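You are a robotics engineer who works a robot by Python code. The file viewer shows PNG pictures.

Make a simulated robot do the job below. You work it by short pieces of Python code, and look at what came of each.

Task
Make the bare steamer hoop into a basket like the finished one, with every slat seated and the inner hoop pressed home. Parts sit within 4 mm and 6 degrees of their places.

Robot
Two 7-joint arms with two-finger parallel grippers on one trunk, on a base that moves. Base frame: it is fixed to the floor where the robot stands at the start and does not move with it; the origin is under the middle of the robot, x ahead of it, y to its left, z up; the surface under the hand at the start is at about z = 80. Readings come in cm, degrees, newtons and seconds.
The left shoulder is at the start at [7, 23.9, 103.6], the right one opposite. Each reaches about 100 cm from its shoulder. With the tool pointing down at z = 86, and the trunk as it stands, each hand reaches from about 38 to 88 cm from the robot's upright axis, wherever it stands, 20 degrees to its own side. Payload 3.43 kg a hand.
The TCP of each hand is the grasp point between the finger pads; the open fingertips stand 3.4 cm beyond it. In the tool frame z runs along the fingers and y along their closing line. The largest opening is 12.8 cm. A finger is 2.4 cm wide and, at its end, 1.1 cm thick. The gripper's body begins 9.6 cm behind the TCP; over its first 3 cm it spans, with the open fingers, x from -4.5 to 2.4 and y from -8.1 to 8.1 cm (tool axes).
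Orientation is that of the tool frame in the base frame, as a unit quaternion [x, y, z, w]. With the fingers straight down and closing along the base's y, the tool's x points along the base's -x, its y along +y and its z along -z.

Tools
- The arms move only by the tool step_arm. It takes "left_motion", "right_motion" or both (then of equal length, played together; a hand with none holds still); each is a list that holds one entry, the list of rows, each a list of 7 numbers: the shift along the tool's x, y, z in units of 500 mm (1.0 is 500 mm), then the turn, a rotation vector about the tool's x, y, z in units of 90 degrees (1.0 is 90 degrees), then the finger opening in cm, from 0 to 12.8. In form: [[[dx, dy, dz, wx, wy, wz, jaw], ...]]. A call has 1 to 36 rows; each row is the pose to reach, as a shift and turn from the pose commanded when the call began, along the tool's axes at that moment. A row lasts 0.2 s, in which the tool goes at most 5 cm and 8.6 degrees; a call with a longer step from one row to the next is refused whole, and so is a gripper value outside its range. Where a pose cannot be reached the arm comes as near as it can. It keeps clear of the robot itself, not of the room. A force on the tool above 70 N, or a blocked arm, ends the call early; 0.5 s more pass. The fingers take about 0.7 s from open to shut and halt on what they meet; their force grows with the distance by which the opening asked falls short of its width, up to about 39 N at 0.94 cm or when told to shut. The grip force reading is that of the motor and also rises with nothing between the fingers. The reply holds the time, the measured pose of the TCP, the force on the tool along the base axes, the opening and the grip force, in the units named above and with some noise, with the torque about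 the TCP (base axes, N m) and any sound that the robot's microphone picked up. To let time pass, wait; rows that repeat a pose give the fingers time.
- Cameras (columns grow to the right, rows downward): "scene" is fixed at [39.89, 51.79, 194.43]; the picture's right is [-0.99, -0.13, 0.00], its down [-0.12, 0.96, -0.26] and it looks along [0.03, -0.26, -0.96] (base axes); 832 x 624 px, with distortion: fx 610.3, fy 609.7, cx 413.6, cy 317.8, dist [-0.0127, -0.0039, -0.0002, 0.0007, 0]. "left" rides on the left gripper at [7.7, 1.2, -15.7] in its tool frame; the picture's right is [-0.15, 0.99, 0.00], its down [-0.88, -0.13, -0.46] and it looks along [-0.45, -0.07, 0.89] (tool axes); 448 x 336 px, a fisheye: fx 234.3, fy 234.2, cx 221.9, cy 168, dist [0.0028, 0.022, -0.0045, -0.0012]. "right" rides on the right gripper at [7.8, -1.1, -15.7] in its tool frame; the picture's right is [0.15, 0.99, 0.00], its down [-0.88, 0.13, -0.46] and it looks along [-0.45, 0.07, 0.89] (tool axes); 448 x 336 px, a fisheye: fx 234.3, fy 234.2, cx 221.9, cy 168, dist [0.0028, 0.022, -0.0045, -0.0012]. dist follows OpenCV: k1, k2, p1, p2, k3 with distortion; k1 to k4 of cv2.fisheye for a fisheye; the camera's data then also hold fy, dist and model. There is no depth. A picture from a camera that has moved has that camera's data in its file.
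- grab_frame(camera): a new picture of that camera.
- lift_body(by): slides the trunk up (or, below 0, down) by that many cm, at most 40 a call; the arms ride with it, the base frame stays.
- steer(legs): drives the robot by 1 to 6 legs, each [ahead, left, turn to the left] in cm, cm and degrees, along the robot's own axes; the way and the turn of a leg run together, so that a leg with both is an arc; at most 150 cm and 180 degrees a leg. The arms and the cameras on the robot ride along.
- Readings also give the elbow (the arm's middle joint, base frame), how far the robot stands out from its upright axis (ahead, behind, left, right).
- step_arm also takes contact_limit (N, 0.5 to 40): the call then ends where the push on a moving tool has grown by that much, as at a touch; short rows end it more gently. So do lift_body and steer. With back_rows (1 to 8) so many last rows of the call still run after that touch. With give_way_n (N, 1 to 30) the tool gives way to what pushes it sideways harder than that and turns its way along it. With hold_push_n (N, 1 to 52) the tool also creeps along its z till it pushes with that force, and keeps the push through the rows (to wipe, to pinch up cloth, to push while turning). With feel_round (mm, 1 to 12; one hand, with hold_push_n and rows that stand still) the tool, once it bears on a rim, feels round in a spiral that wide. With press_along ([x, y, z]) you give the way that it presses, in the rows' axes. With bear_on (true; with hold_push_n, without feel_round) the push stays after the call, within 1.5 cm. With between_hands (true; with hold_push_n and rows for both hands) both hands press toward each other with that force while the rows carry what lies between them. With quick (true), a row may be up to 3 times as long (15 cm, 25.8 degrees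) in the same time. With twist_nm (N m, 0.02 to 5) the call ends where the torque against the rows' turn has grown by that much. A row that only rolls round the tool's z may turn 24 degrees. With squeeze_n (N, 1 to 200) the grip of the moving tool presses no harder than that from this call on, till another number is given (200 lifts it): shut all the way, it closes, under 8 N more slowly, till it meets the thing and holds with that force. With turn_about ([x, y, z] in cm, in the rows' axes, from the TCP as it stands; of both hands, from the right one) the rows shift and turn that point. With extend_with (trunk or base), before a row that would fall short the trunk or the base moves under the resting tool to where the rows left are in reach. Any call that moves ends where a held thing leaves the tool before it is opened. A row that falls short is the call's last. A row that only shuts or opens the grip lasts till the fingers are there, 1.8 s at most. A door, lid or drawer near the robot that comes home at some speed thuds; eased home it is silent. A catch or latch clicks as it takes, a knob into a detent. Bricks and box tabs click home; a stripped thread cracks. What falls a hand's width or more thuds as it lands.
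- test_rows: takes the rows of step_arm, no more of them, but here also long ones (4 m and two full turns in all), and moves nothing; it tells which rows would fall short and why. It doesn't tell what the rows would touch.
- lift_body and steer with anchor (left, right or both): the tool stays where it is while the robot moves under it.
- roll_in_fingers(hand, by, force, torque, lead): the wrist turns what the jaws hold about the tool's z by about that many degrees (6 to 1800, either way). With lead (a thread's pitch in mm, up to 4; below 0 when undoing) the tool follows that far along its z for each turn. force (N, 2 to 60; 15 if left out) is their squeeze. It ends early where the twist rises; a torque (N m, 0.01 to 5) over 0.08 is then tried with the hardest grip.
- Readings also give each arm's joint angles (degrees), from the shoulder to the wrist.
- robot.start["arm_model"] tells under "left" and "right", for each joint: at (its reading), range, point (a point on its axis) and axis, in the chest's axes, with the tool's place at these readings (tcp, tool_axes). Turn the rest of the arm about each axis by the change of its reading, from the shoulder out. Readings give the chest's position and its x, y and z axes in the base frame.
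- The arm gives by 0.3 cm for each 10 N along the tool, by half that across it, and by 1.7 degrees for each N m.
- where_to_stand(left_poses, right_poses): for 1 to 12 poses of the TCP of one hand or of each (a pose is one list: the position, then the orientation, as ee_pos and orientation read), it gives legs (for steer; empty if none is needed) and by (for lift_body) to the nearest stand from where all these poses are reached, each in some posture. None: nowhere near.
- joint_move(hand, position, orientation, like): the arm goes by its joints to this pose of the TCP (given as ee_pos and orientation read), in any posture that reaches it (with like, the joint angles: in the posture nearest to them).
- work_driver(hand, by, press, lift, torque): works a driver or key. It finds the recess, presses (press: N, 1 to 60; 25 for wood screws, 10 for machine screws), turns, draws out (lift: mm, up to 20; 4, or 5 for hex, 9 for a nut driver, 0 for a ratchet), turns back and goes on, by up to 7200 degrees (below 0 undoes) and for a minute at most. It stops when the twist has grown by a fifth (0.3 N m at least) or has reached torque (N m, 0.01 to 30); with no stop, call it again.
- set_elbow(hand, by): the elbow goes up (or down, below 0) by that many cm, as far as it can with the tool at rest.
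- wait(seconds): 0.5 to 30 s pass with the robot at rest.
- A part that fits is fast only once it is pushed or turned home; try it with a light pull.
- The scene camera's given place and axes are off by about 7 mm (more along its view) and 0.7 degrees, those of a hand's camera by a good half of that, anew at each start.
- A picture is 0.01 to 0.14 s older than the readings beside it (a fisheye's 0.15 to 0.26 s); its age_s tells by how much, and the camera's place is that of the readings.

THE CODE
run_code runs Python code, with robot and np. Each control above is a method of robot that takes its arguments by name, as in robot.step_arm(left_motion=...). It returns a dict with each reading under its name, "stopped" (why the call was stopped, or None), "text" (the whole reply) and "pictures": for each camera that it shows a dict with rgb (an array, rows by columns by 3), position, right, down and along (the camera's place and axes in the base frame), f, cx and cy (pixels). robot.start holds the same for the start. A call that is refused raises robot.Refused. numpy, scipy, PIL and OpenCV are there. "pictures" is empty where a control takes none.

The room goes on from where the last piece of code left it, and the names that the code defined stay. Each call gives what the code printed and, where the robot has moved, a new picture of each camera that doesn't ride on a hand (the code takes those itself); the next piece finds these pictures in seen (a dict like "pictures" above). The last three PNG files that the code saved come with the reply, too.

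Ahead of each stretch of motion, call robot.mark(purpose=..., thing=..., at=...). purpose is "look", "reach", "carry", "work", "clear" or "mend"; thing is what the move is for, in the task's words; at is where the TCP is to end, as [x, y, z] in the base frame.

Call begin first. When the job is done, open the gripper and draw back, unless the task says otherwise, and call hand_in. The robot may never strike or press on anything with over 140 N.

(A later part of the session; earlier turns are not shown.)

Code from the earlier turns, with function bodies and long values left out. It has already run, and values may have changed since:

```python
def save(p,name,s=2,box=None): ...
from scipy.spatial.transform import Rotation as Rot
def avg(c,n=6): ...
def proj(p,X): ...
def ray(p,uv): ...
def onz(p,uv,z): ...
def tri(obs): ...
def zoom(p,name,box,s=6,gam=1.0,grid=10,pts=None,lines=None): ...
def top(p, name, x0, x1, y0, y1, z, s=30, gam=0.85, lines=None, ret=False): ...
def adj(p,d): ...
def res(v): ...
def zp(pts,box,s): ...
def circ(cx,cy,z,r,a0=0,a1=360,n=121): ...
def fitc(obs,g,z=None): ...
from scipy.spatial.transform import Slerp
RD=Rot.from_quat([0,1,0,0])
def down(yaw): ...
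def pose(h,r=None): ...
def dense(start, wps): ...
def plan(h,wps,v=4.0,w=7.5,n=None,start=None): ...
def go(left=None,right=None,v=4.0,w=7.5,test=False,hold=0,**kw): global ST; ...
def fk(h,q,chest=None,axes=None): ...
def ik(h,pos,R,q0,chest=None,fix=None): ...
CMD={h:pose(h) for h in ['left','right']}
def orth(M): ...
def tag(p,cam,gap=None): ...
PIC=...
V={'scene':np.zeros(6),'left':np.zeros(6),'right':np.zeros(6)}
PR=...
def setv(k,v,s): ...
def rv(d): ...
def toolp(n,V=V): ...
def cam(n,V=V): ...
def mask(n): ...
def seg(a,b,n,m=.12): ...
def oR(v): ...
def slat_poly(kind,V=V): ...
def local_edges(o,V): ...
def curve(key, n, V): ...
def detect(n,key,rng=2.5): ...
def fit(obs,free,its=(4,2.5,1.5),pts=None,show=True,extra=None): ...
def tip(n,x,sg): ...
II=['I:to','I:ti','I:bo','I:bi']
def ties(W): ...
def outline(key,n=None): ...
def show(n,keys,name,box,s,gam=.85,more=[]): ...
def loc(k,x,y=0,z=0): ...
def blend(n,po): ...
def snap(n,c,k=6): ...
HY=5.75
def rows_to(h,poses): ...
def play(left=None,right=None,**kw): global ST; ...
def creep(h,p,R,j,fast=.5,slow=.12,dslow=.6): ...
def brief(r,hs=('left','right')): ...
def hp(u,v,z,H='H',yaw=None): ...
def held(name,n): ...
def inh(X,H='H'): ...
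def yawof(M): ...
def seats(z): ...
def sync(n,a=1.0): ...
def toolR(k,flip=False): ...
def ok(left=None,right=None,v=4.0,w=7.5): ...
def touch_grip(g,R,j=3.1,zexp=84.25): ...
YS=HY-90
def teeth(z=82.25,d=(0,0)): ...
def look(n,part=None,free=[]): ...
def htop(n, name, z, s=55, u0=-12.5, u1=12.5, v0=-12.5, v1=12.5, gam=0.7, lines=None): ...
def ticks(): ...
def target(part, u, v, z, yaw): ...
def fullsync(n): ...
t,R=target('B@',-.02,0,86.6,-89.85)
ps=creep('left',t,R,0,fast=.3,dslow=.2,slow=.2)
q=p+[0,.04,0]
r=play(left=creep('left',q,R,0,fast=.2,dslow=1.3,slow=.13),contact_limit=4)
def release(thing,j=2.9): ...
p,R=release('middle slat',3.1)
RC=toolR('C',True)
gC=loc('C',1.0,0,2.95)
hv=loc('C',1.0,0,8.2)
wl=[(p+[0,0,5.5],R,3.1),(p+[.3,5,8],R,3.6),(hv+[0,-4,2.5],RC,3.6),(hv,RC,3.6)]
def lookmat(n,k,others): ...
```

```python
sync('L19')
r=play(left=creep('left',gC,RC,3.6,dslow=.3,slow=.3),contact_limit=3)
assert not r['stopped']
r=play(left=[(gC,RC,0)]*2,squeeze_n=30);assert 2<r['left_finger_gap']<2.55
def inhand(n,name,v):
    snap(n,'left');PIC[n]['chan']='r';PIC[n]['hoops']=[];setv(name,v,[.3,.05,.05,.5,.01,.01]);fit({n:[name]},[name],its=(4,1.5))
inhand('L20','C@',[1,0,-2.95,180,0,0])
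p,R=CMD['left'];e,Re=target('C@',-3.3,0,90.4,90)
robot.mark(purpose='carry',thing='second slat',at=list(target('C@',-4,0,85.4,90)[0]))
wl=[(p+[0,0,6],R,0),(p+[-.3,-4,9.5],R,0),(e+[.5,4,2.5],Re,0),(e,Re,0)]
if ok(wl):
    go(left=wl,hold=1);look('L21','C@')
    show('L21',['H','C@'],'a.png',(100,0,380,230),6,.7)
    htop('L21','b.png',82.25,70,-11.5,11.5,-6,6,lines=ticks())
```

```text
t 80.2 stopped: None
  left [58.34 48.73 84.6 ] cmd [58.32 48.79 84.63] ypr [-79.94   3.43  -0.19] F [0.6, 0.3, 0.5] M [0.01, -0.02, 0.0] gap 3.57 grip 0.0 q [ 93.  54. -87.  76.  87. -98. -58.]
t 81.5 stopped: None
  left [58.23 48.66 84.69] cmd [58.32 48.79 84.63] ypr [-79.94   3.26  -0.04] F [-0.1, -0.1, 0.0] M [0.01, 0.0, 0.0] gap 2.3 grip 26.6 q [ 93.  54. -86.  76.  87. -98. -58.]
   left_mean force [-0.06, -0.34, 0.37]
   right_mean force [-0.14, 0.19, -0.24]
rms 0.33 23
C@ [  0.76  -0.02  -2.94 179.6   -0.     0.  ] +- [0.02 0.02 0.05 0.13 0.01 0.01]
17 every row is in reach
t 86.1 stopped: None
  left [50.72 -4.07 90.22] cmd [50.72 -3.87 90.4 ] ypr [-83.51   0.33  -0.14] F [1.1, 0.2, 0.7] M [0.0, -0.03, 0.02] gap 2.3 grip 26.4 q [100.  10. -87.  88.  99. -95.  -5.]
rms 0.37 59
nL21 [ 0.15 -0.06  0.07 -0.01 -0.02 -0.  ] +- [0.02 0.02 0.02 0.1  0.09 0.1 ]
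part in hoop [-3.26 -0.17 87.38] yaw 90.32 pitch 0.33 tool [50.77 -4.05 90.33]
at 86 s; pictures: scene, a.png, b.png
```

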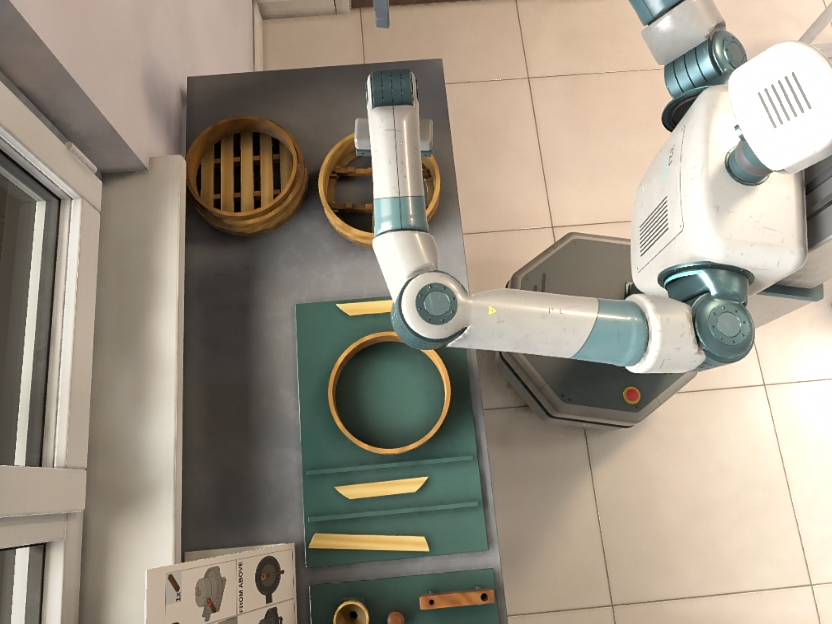

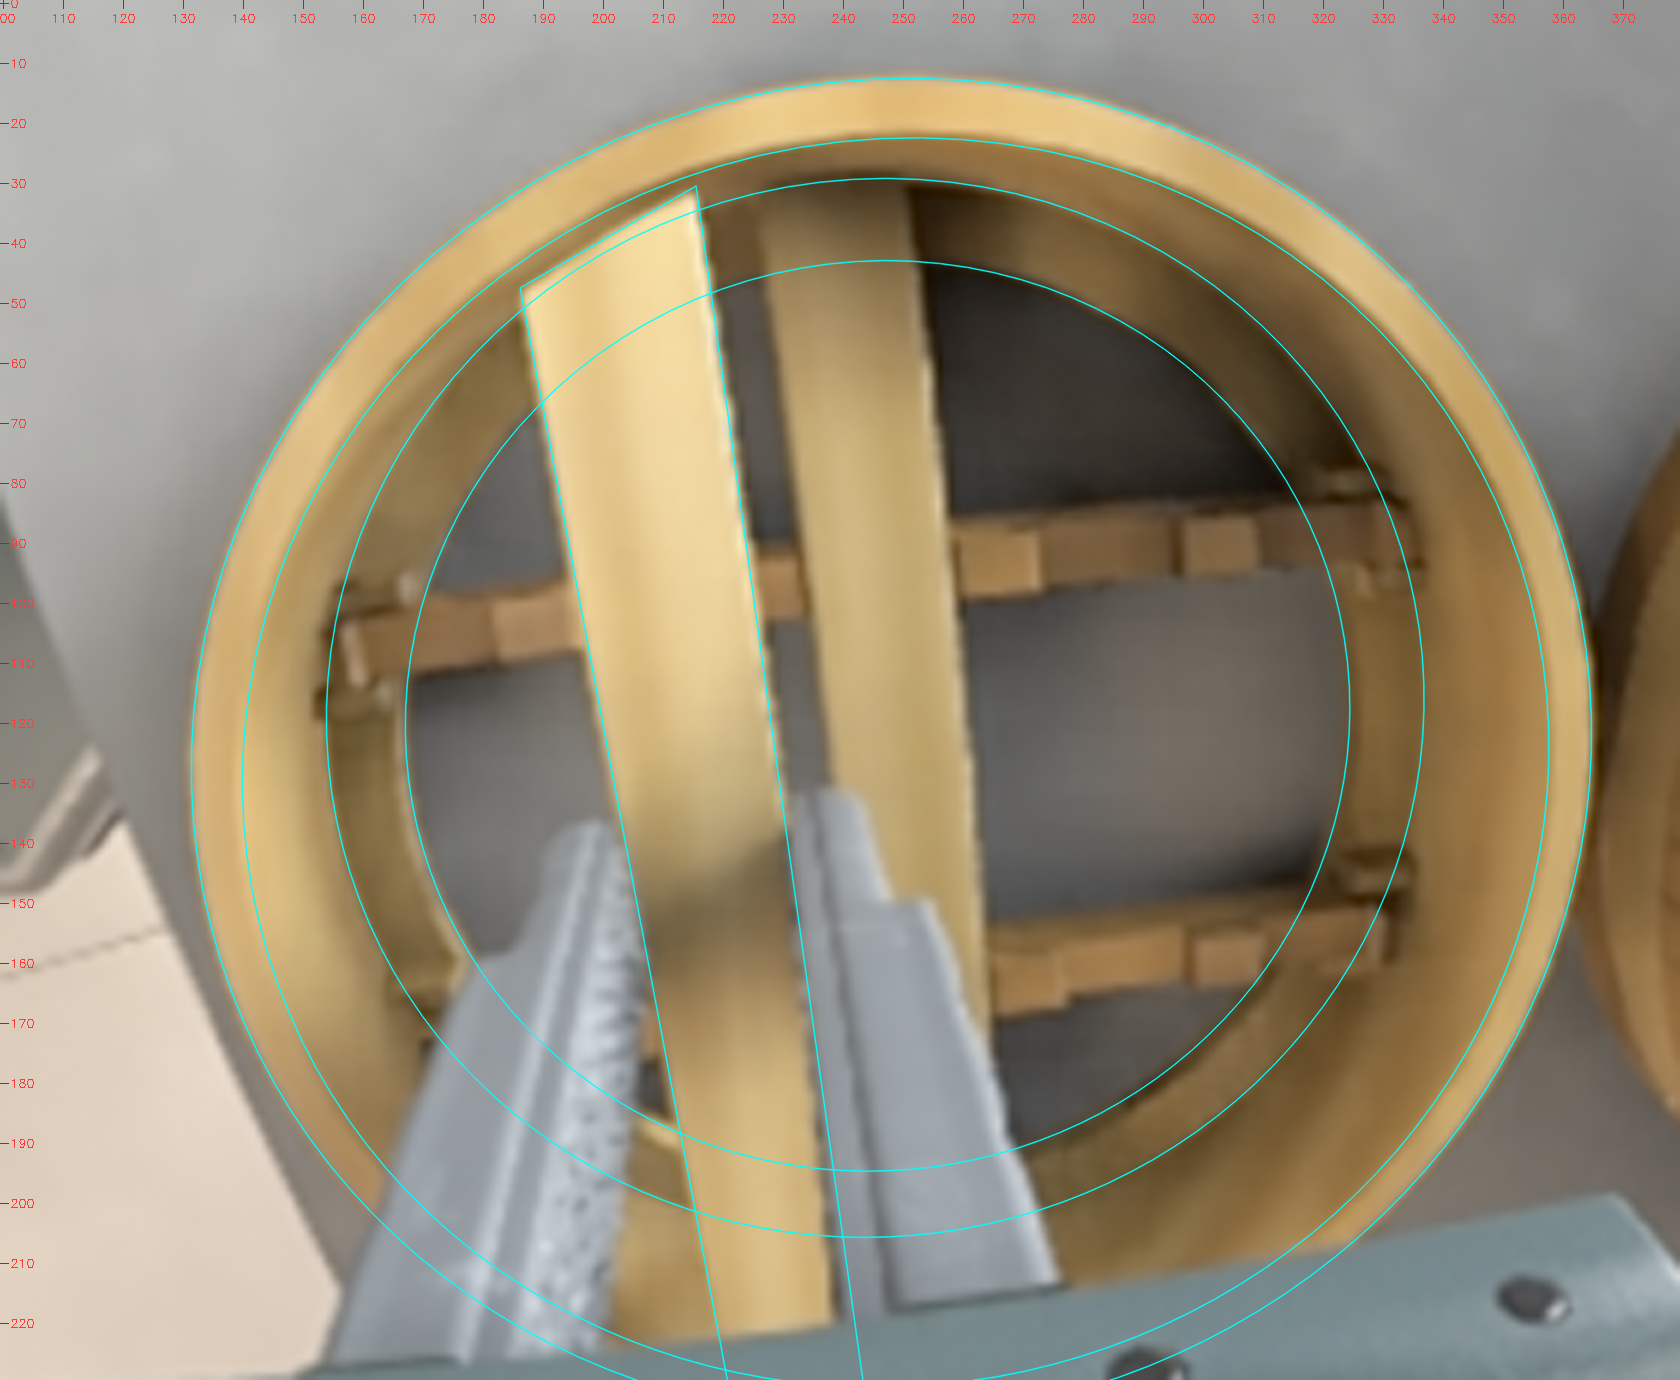

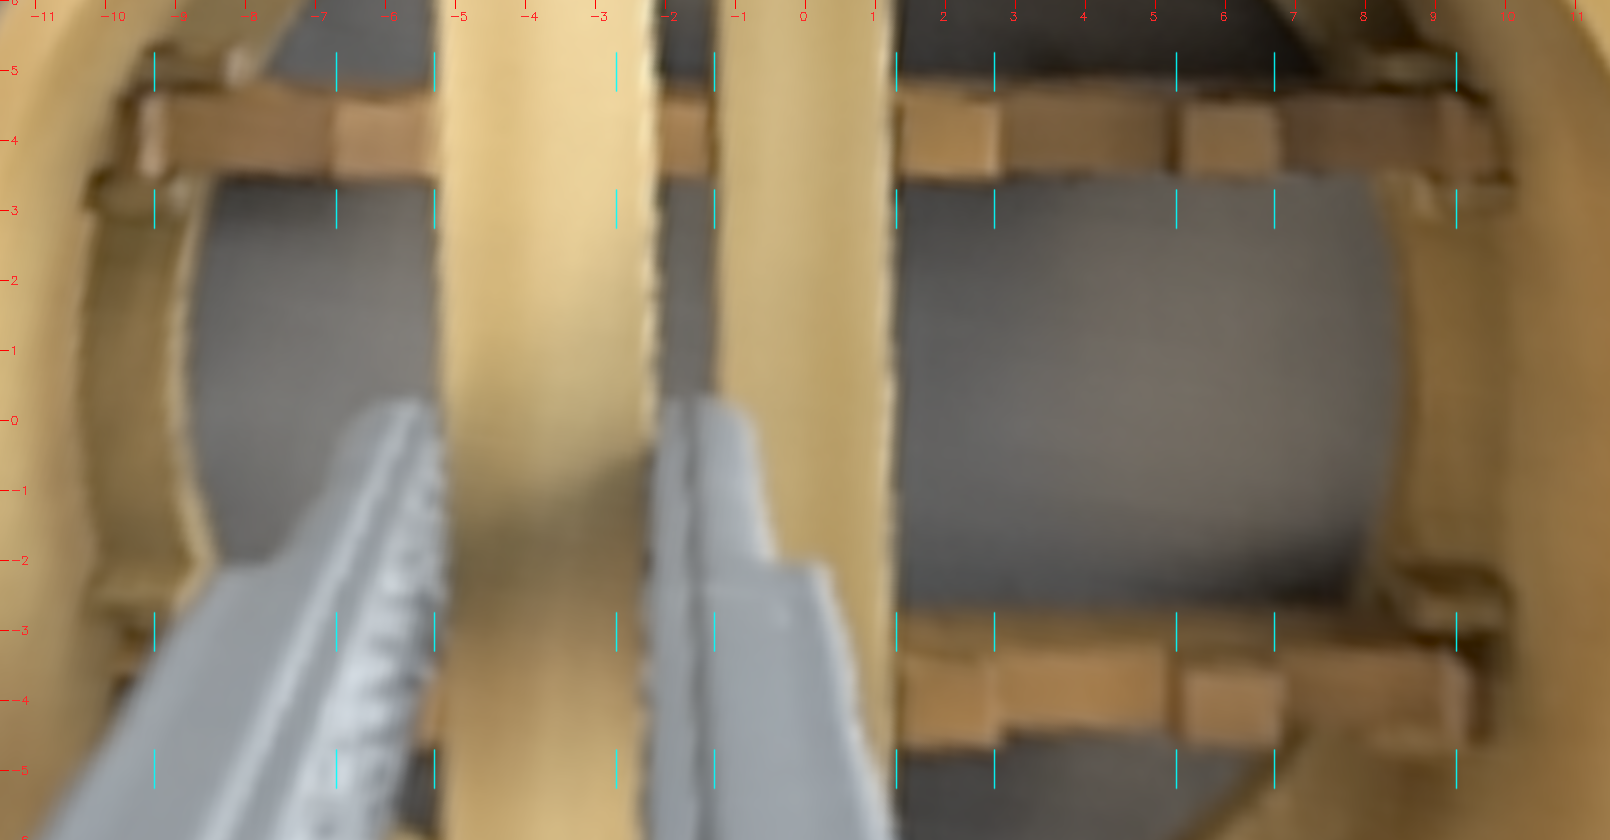

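```python
def lower(n,part,u0,u1,yaw,zs):
    fullsync(n);p0,R0=CMD['left'];ze=zs+1.1
    N=int(np.ceil((p0[2]-ze)/.4));ps=[]
    for i in range(1,N+1):
        z=p0[2]+(ze-p0[2])*i/N
        a=np.clip((zs+3.4-z)/(3.4-1.2),0,1);a=a*a*(3-2*a)
        t,R=target(part,u0+(u1-u0)*a,0,z,yaw);b=min(1,i/2)
        t[:2]=p0[:2]+(t-p0)[:2]*b;ps.append((t,Slerp([0,1],Rot.concatenate([R0,R]))(b),0))
    return play(left=ps+[ps[-1]],contact_limit=2.5)
def seat(n,part,u,yaw,zs):
    t,M=toolp(n);CMD['left']=(t,CMD['left'][1])
    q,R=target(part,u,0,zs-.6,yaw)
    r=play(left=creep('left',q,R,0,fast=.2,dslow=1.3,slow=.13),contact_limit=4)
    CMD['left']=(np.r_[q[:2],r['left_ee_pos'][2]],R);return r
r=lower('L21','C@',-3.3,-3.98,90,85.38);look('L22','C@')
c=inh(held('C@','L22')[0])
if not r['stopped'] and abs(c[0]+3.98)<.25:
    seat('L22','C@',-3.98,90,85.38);look('L23','C@')
    show('L23',['C@'],'a.png',(100,0,400,230),5,.7)
    htop('L23','b.png',82.25,70,-11.5,11.5,-6,6,lines=ticks())
```

```text
t 88.5 stopped: None
  left [50.11 -3.96 86.35] cmd [50.04 -3.94 86.48] ypr [-84.     0.01  -0.16] F [0.1, -0.1, 0.2] M [0.0, 0.01, 0.01] gap 2.3 grip 27.1 q [ 97.  11. -89.  90.  97. -92.  -4.]
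rms 0.62 54
nL22 [ 0.15  0.02  0.27 -0.01 -0.05  0.  ] +- [0.02 0.02 0.02 0.1  0.09 0.1 ]
part in hoop [-3.89  0.02 83.7 ] yaw 89.86 pitch -0.11 tool [50.14 -3.9  86.64]
t 91.0 stopped: stopped in row 10 (left hand): the force on the tool changed by as much as was asked; the commanded pose now lies on the row's line, as far along as the tool got
  left [49.88 -3.98 85.43] cmd [49.88 -3.98 85.43] ypr [-84.09   0.     0.  ] F [-0.2, 0.7, 0.6] M [0.03, -0.01, 0.0] gap 2.3 grip 27.3 q [ 96.  11. -89.  91.  96. -92.  -4.]
   stopped in row 10 (left hand) the force on the tool changed by as much as was asked; the commanded pose now lies on the row's line, as far along as the tool got
rms 0.45 50
nL23 [ 0.14  0.07  0.04 -0.   -0.01  0.  ] +- [0.01 0.02 0.02 0.1  0.09 0.1 ]
part in hoop [-4.08 -0.   82.58] yaw 89.75 pitch -0.05 tool [49.95 -3.95 85.53]
at 91 s; pictures: scene, a.png, b.png
```

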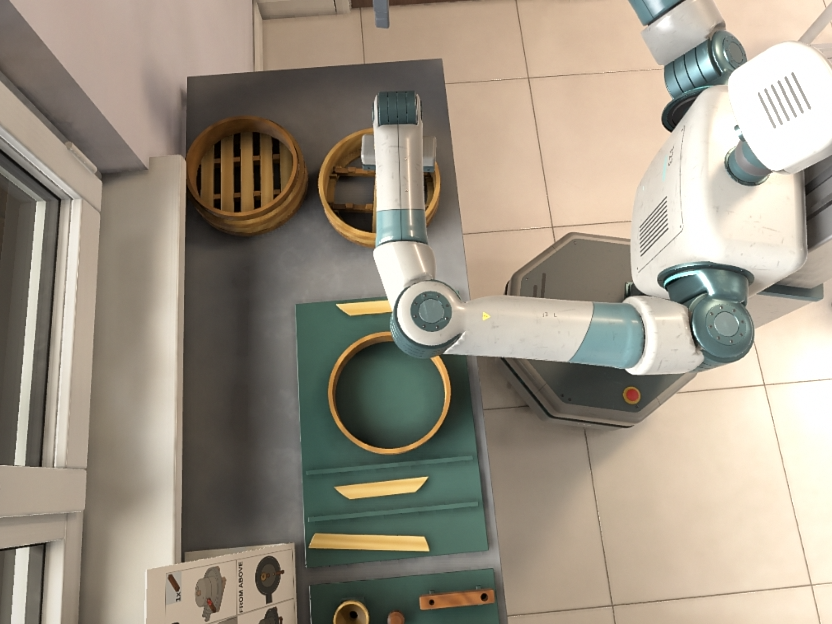

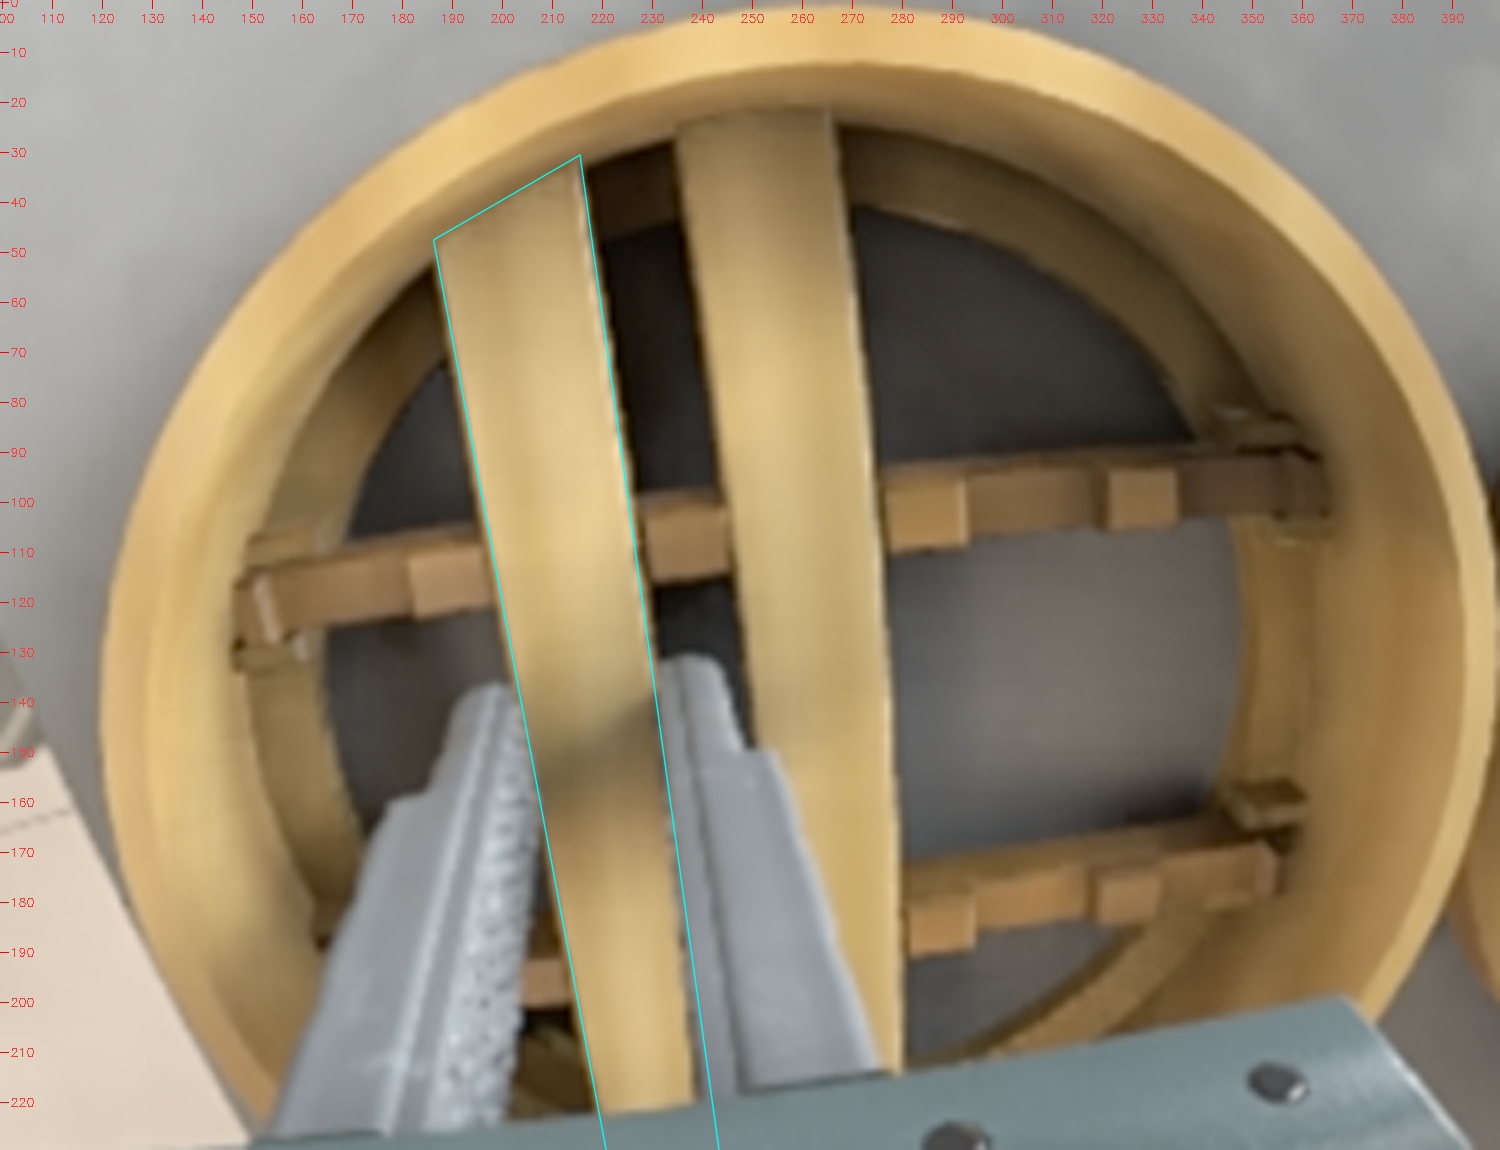

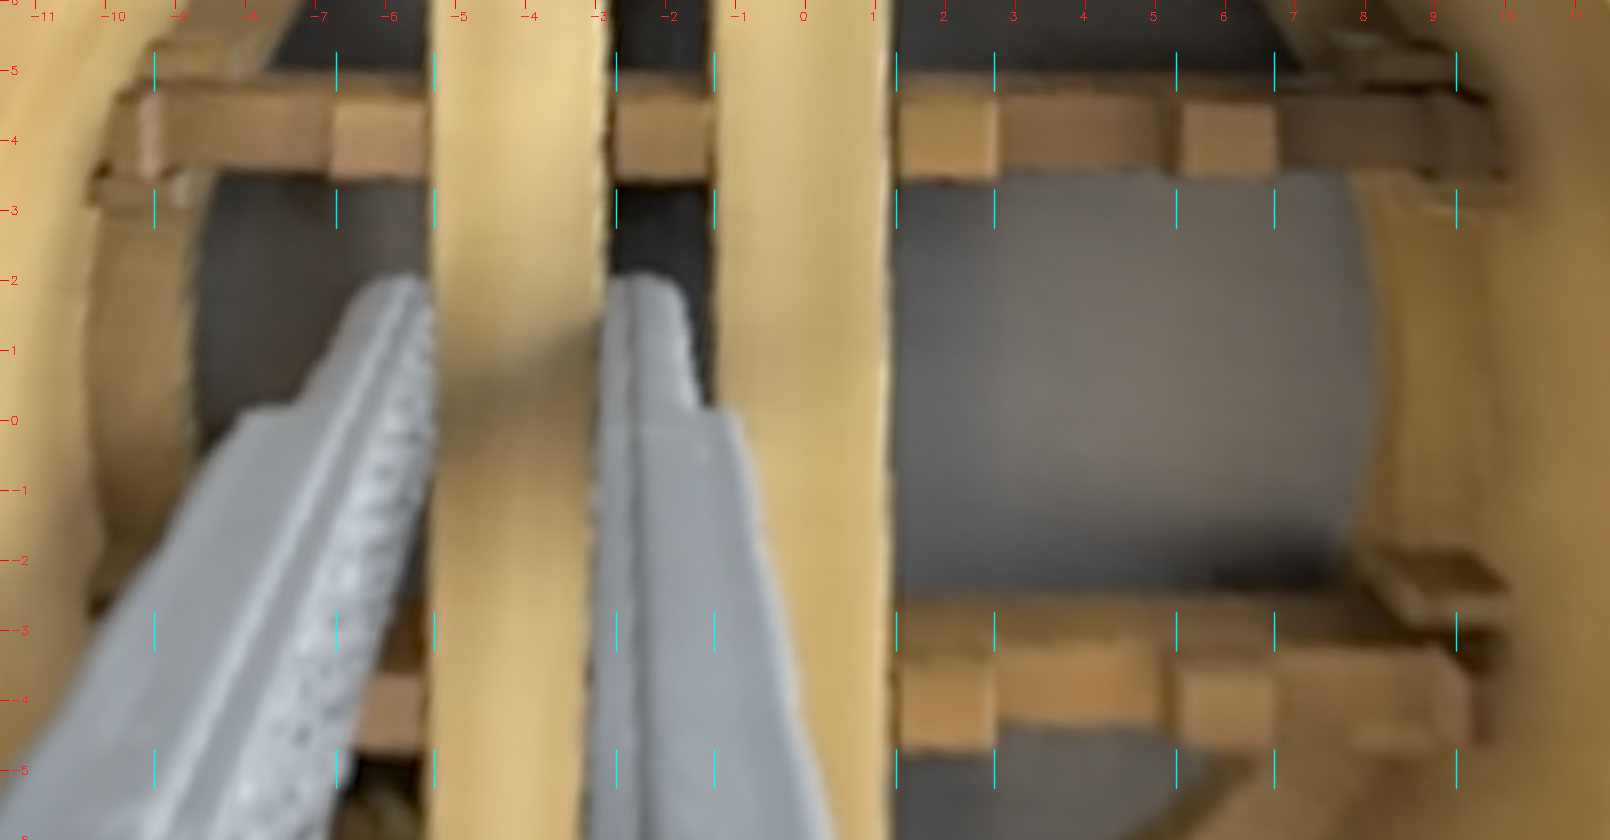

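```python
sync('L23',.8)
p,R=release('second slat',2.9)
RE=toolR('E');gE=loc('E',-1);gE[2]=84.25;hv=gE+[0,0,5]
wl=[(p+[0,0,5.5],R,2.9),(p+[0,5,8.5],down(YS-5),3.6),(hv+[.3,-10,4],down(-165),3.6),(hv+[0,-1,1.5],RE,3.6),(hv,RE,3.6)]
robot.mark(purpose='reach',thing='third slat',at=list(gE))
if ok(wl):
    go(left=wl,hold=1);lookmat('L24','E',['D','M']+II)
    show('L24','EDI','a.png',(60,0,400,240),4.5,.8)
```

```text
t 92.5 stopped: None
  left [49.96 -4.08 87.1 ] cmd [49.97 -3.95 87.11] ypr [-84.09   0.     0.  ] F [-0.1, 0.2, 0.3] M [0.03, -0.02, 0.0] gap 2.88 grip 0.0 q [ 97.  11. -88.  90.  97. -93.  -4.]
20 every row is in reach
t 97.7 stopped: None
  left [46.94 62.35 89.02] cmd [47.13 62.53 89.25] ypr [-173.81   -0.02    0.34] F [0.3, -0.6, 0.5] M [0.01, -0.03, -0.01] gap 3.55 grip 0.1 q [  95.   73.  -81.   81.   90. -103. -166.]
rms 0.42 42
nL24 [ 0.23  0.04 -0.05  0.   -0.03 -0.02] +- [0.03 0.02 0.05 0.1  0.1  0.08]
shift by part only [0.01 0.   0.02] edges 36
tool in part [-1.    0.12  7.93]
at 98 s; pictures: scene, a.png
```

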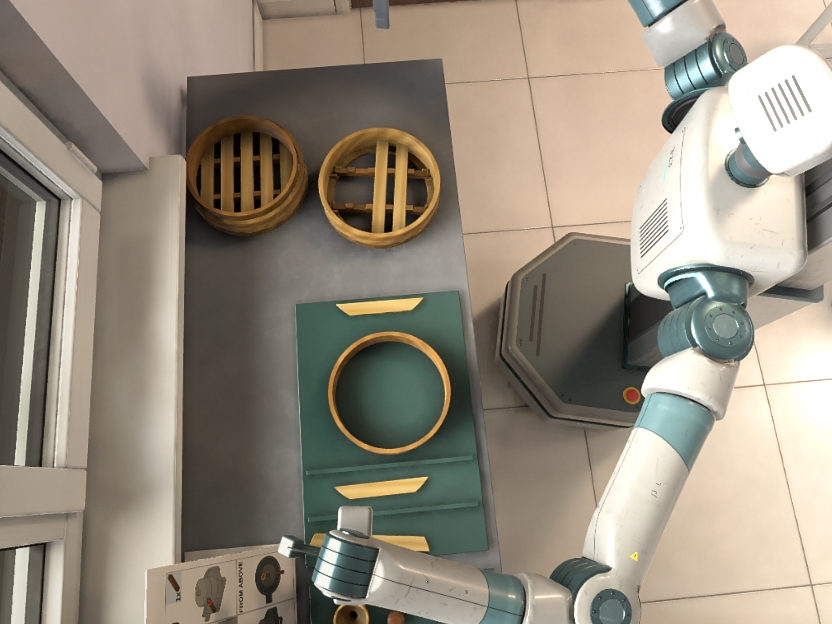

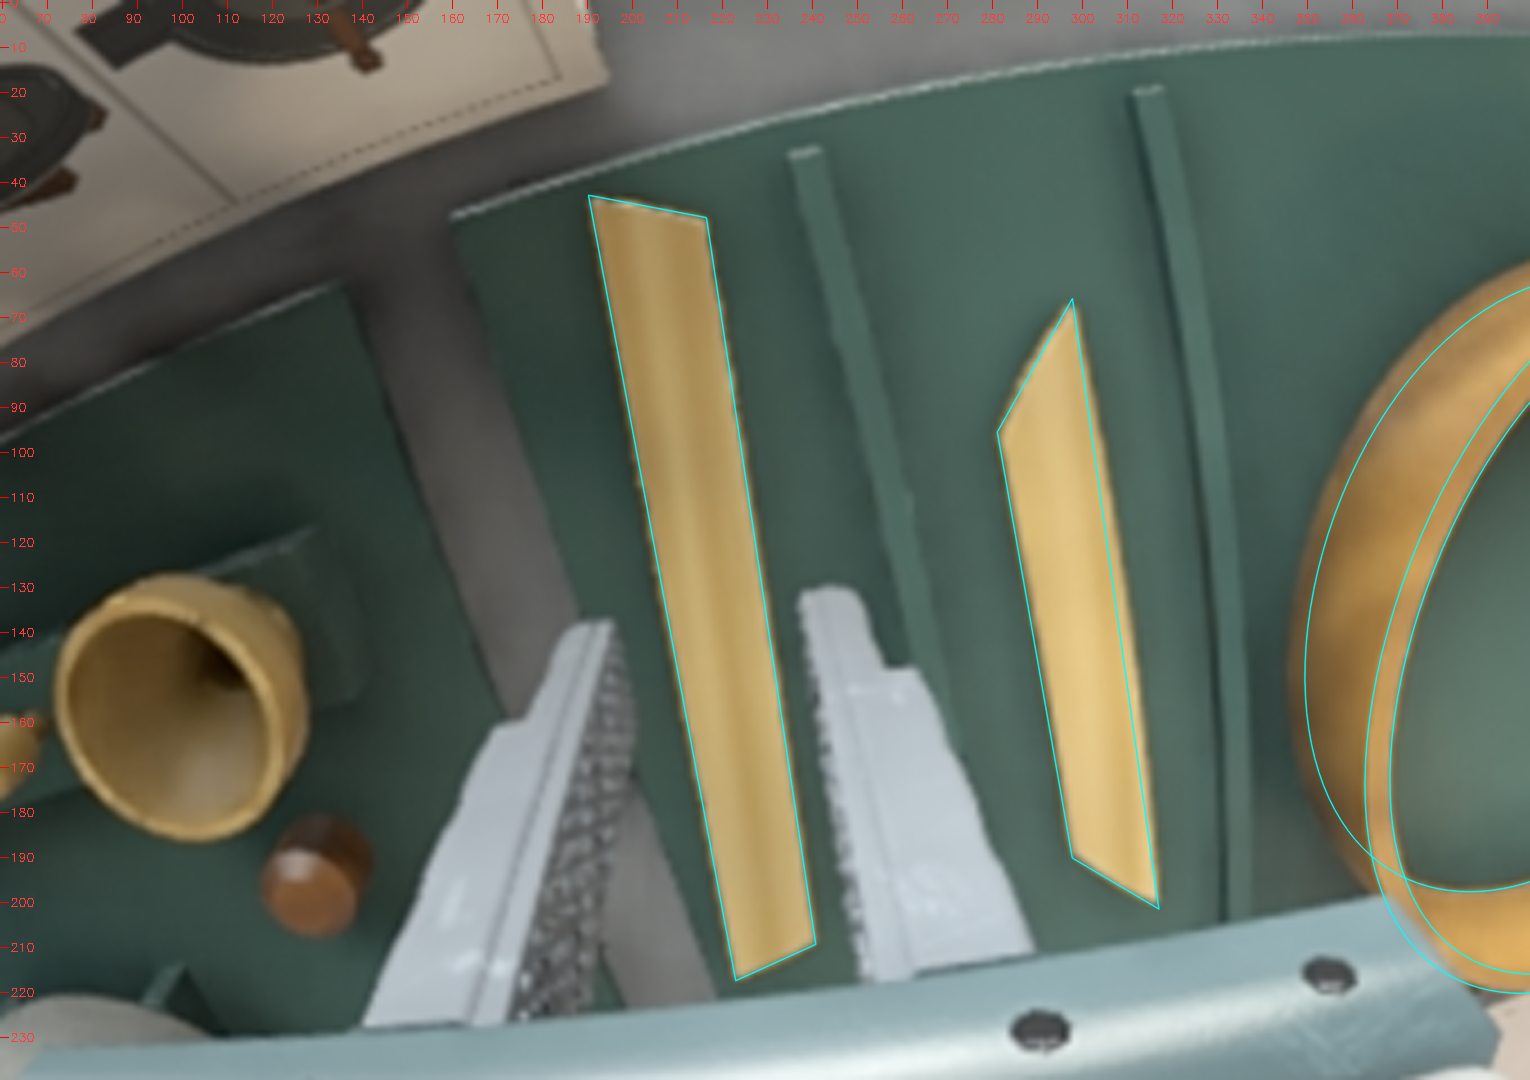

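```python
X,e=tri([(cam('L24'),np.array([100.5,160])),(cam('S1'),np.array([351.3,617.5])),(cam('L0'),np.array([311,133]))]);print(X,e)
print(onz(cam('L24'),[(126,165)],X[2]))
assert X[2]<92 or X[1]>75
sync('L24')
assert touch_grip(gE,RE,3.6)
inhand('L25','E@',[1,0,-3.2,0,0,0])
p,R=CMD['left'];e,Re=target('E@',3.3,0,90.6,-90)
robot.mark(purpose='carry',thing='third slat',at=list(target('E@',4,0,85.65,-90)[0]))
wl=[(p+[0,0,4],R,0),(p+[.5,-4,9],R,0),(p+[2,-12,10.5],down(-168),0),(e+[0,4,2.5],Re,0),(e,Re,0)]
if ok(wl):
    go(left=wl,hold=1);look('L26','E@')
    show('L26',['H','E@'],'a.png',(50,0,330,230),6,.7)
    htop('L26','b.png',82.25,70,-11.5,11.5,-6,6,lines=ticks())
```

```text
[46.82249229 73.91267469 86.32496053] [array([-1.2,  0. ]), array([0.3, 1.4]), array([-1.6,  0.3])]
[[46.14492702 71.15492456 86.32496053]]
t 101.4 stopped: stopped in row 16 (left hand): the force on the tool changed by as much as was asked; the commanded pose now lies on the row's line, as far along as the tool got
  left [47.21 62.52 84.18] cmd [47.21 62.52 84.18] ypr [-173.93    0.01   -0.11] F [-0.8, 1.5, 1.7] M [-0.03, 0.0, -0.01] gap 3.55 grip 0.0 q [  90.   74.  -82.   82.   89.  -97. -165.]
   stopped in row 16 (left hand) the force on the tool changed by as much as was asked; the commanded pose now lies on the row's line, as far along as the tool got
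t 102.6 stopped: None
  left [47.22 62.53 84.2 ] cmd [47.13 62.53 84.18] ypr [-174.04   -0.01    0.11] F [0.3, -0.6, 1.2] M [0.0, -0.07, -0.01] gap 2.3 grip 26.7 q [  90.   74.  -82.   82.   89.  -98. -166.]
   left_mean force [-0.22, -0.11, 1.42]
   right_mean force [0.05, -0.07, -0.15]
rms 0.44 23
E@ [ 1.18 -0.04 -3.2  -0.44 -0.    0.  ] +- [0.02 0.02 0.05 0.14 0.01 0.01]
20 every row is in reach
t 108.0 stopped: None
  left [57.07 -2.7  90.58] cmd [57.26 -2.79 90.6 ] ypr [-84.09   0.     0.  ] F [0.2, -0.4, 0.3] M [-0.01, 0.01, 0.0] gap 2.3 grip 26.5 q [100.   8. -88.  74.  98. -95. -18.]
rms 0.45 52
nL26 [ 0.22 -0.26  0.07 -0.01 -0.03  0.01] +- [0.02 0.02 0.03 0.1  0.09 0.1 ]
part in hoop [ 3.25 -0.06 87.44] yaw -90.24 pitch 0.07 tool [57.22 -2.85 90.64]
at 108 s; pictures: scene, a.png, b.png
```

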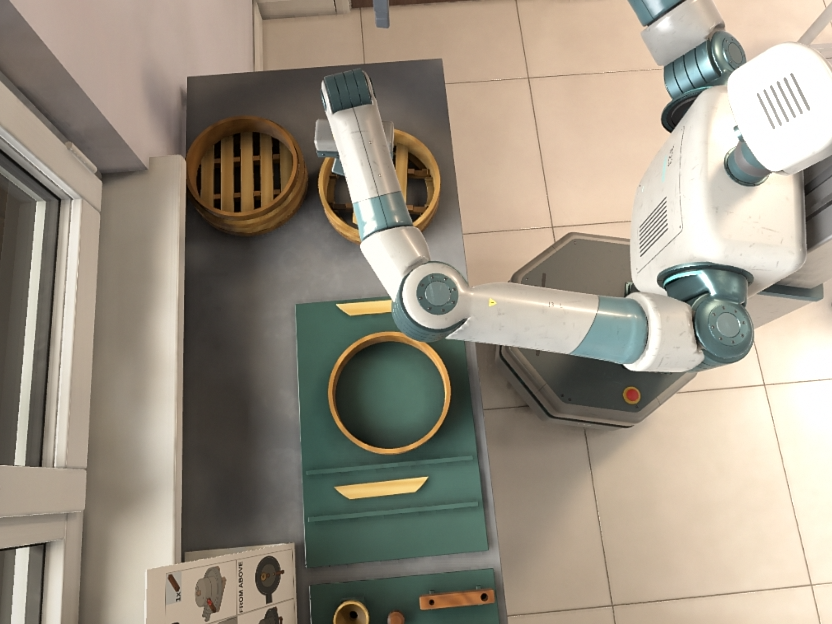

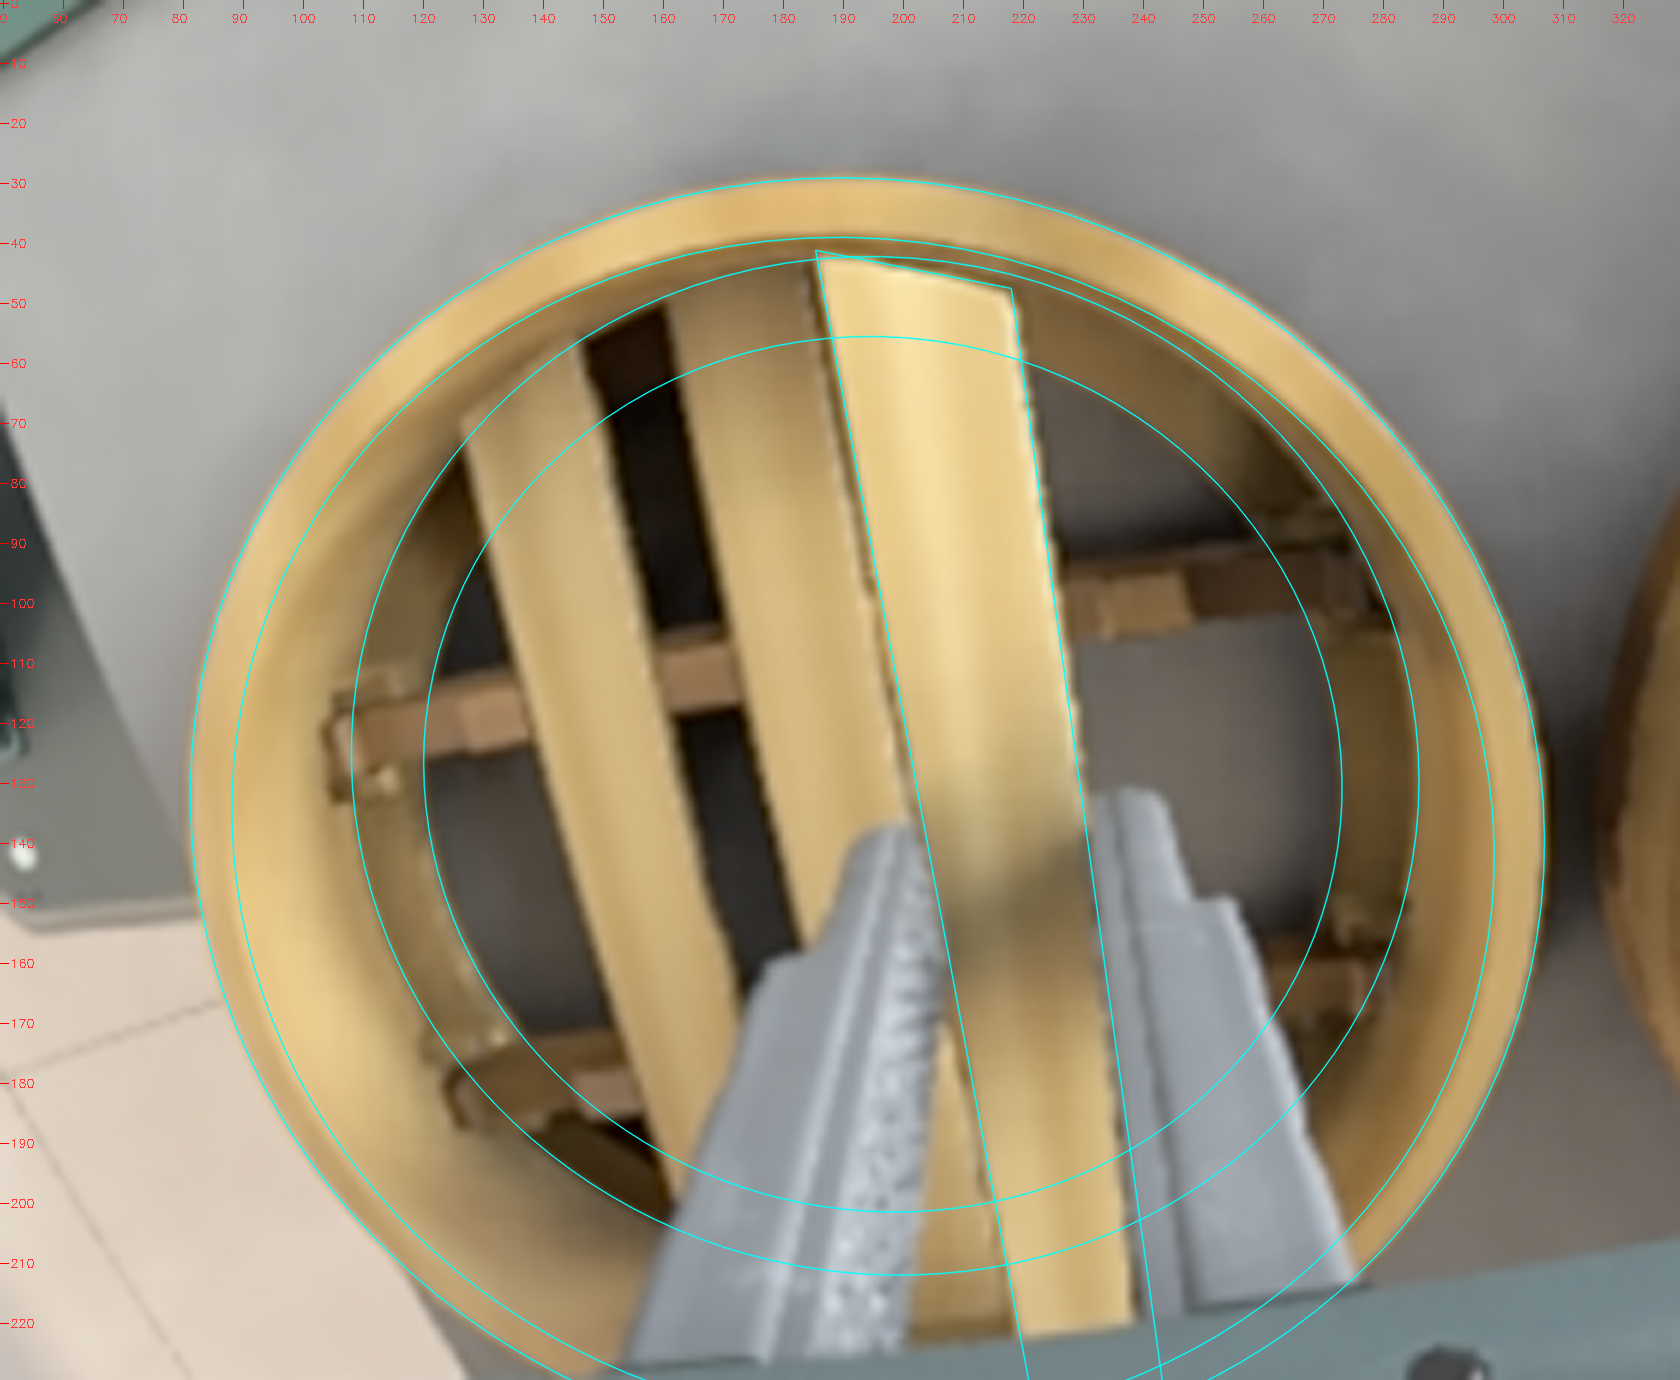

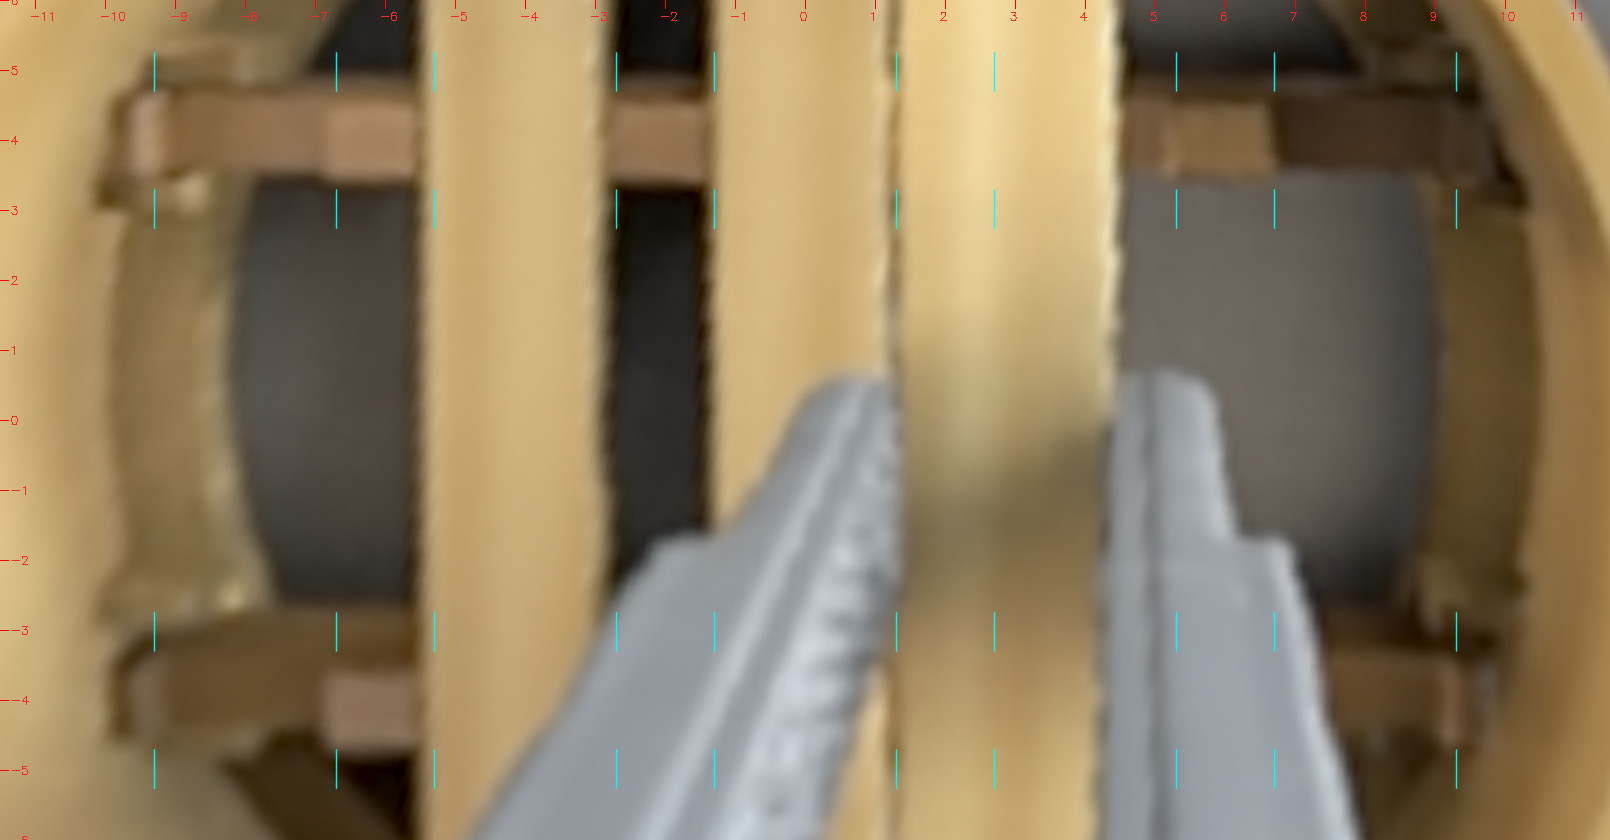

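```python
def lower(n,part,u0,u1,yaw,zs):
    fullsync(n);p0,R0=CMD['left'];ze=zs+1.0
    N=int(np.ceil((p0[2]-ze-.3)/.4));ps=[]
    for i,z in enumerate(list(np.linspace(p0[2],ze+.3,N+1)[1:])+[ze+.1,ze]):
        a=np.clip((zs+3.3-z)/(3.3-1.4),0,1);a=a*a*(3-2*a)
        t,R=target(part,u0+(u1-u0)*a,0,z,yaw);b=min(1,(i+1)/2)
        t[:2]=p0[:2]+(t-p0)[:2]*b;ps.append((t,Slerp([0,1],Rot.concatenate([R0,R]))(b),0))
    return play(left=ps+[ps[-1]],contact_limit=2.5)
r=lower('L26','E@',3.3,3.99,-90,85.65);look('L27','E@')
c=inh(held('E@','L27')[0])
if not r['stopped'] and abs(c[0]-3.99)<.25:
    seat('L27','E@',3.99,-90,85.65);look('L28','E@')
    show('L28',['E@'],'a.png',(30,0,330,230),5,.7)
    htop('L28','b.png',82.25,70,-11.5,11.5,-6,6,lines=ticks())
```

```text
t 110.7 stopped: None
  left [57.88 -2.55 86.61] cmd [57.95 -2.72 86.65] ypr [-83.68  -0.08  -0.09] F [-0.6, 0.1, -1.0] M [0.02, 0.01, 0.03] gap 2.3 grip 26.6 q [ 97.   8. -90.  74.  96. -93. -18.]
rms 0.48 48
nL27 [ 0.21 -0.05  0.09  0.02 -0.03  0.  ] +- [0.02 0.02 0.03 0.1  0.09 0.1 ]
part in hoop [ 4.08  0.14 83.49] yaw -89.79 pitch 0.02 tool [58.02 -2.58 86.7 ]
t 113.3 stopped: stopped in row 10 (left hand): the force on the tool changed by as much as was asked; the commanded pose now lies on the row's line, as far along as the tool got
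  left [57.9  -2.65 85.63] cmd [57.9  -2.65 85.63] ypr [-83.68  -0.08  -0.09] F [-0.8, 0.1, -0.2] M [-0.02, -0.04, 0.0] gap 2.3 grip 26.9 q [ 96.   8. -90.  74.  95. -93. -18.]
   stopped in row 10 (left hand) the force on the tool changed by as much as was asked; the commanded pose now lies on the row's line, as far along as the tool got
rms 0.43 46
nL28 [ 0.08 -0.07  0.05  0.01 -0.03  0.  ] +- [0.02 0.02 0.02 0.1  0.09 0.1 ]
part in hoop [ 3.96  0.01 82.46] yaw -89.77 pitch 0.07 tool [57.91 -2.71 85.66]
at 113 s; pictures: scene, a.png, b.png
```

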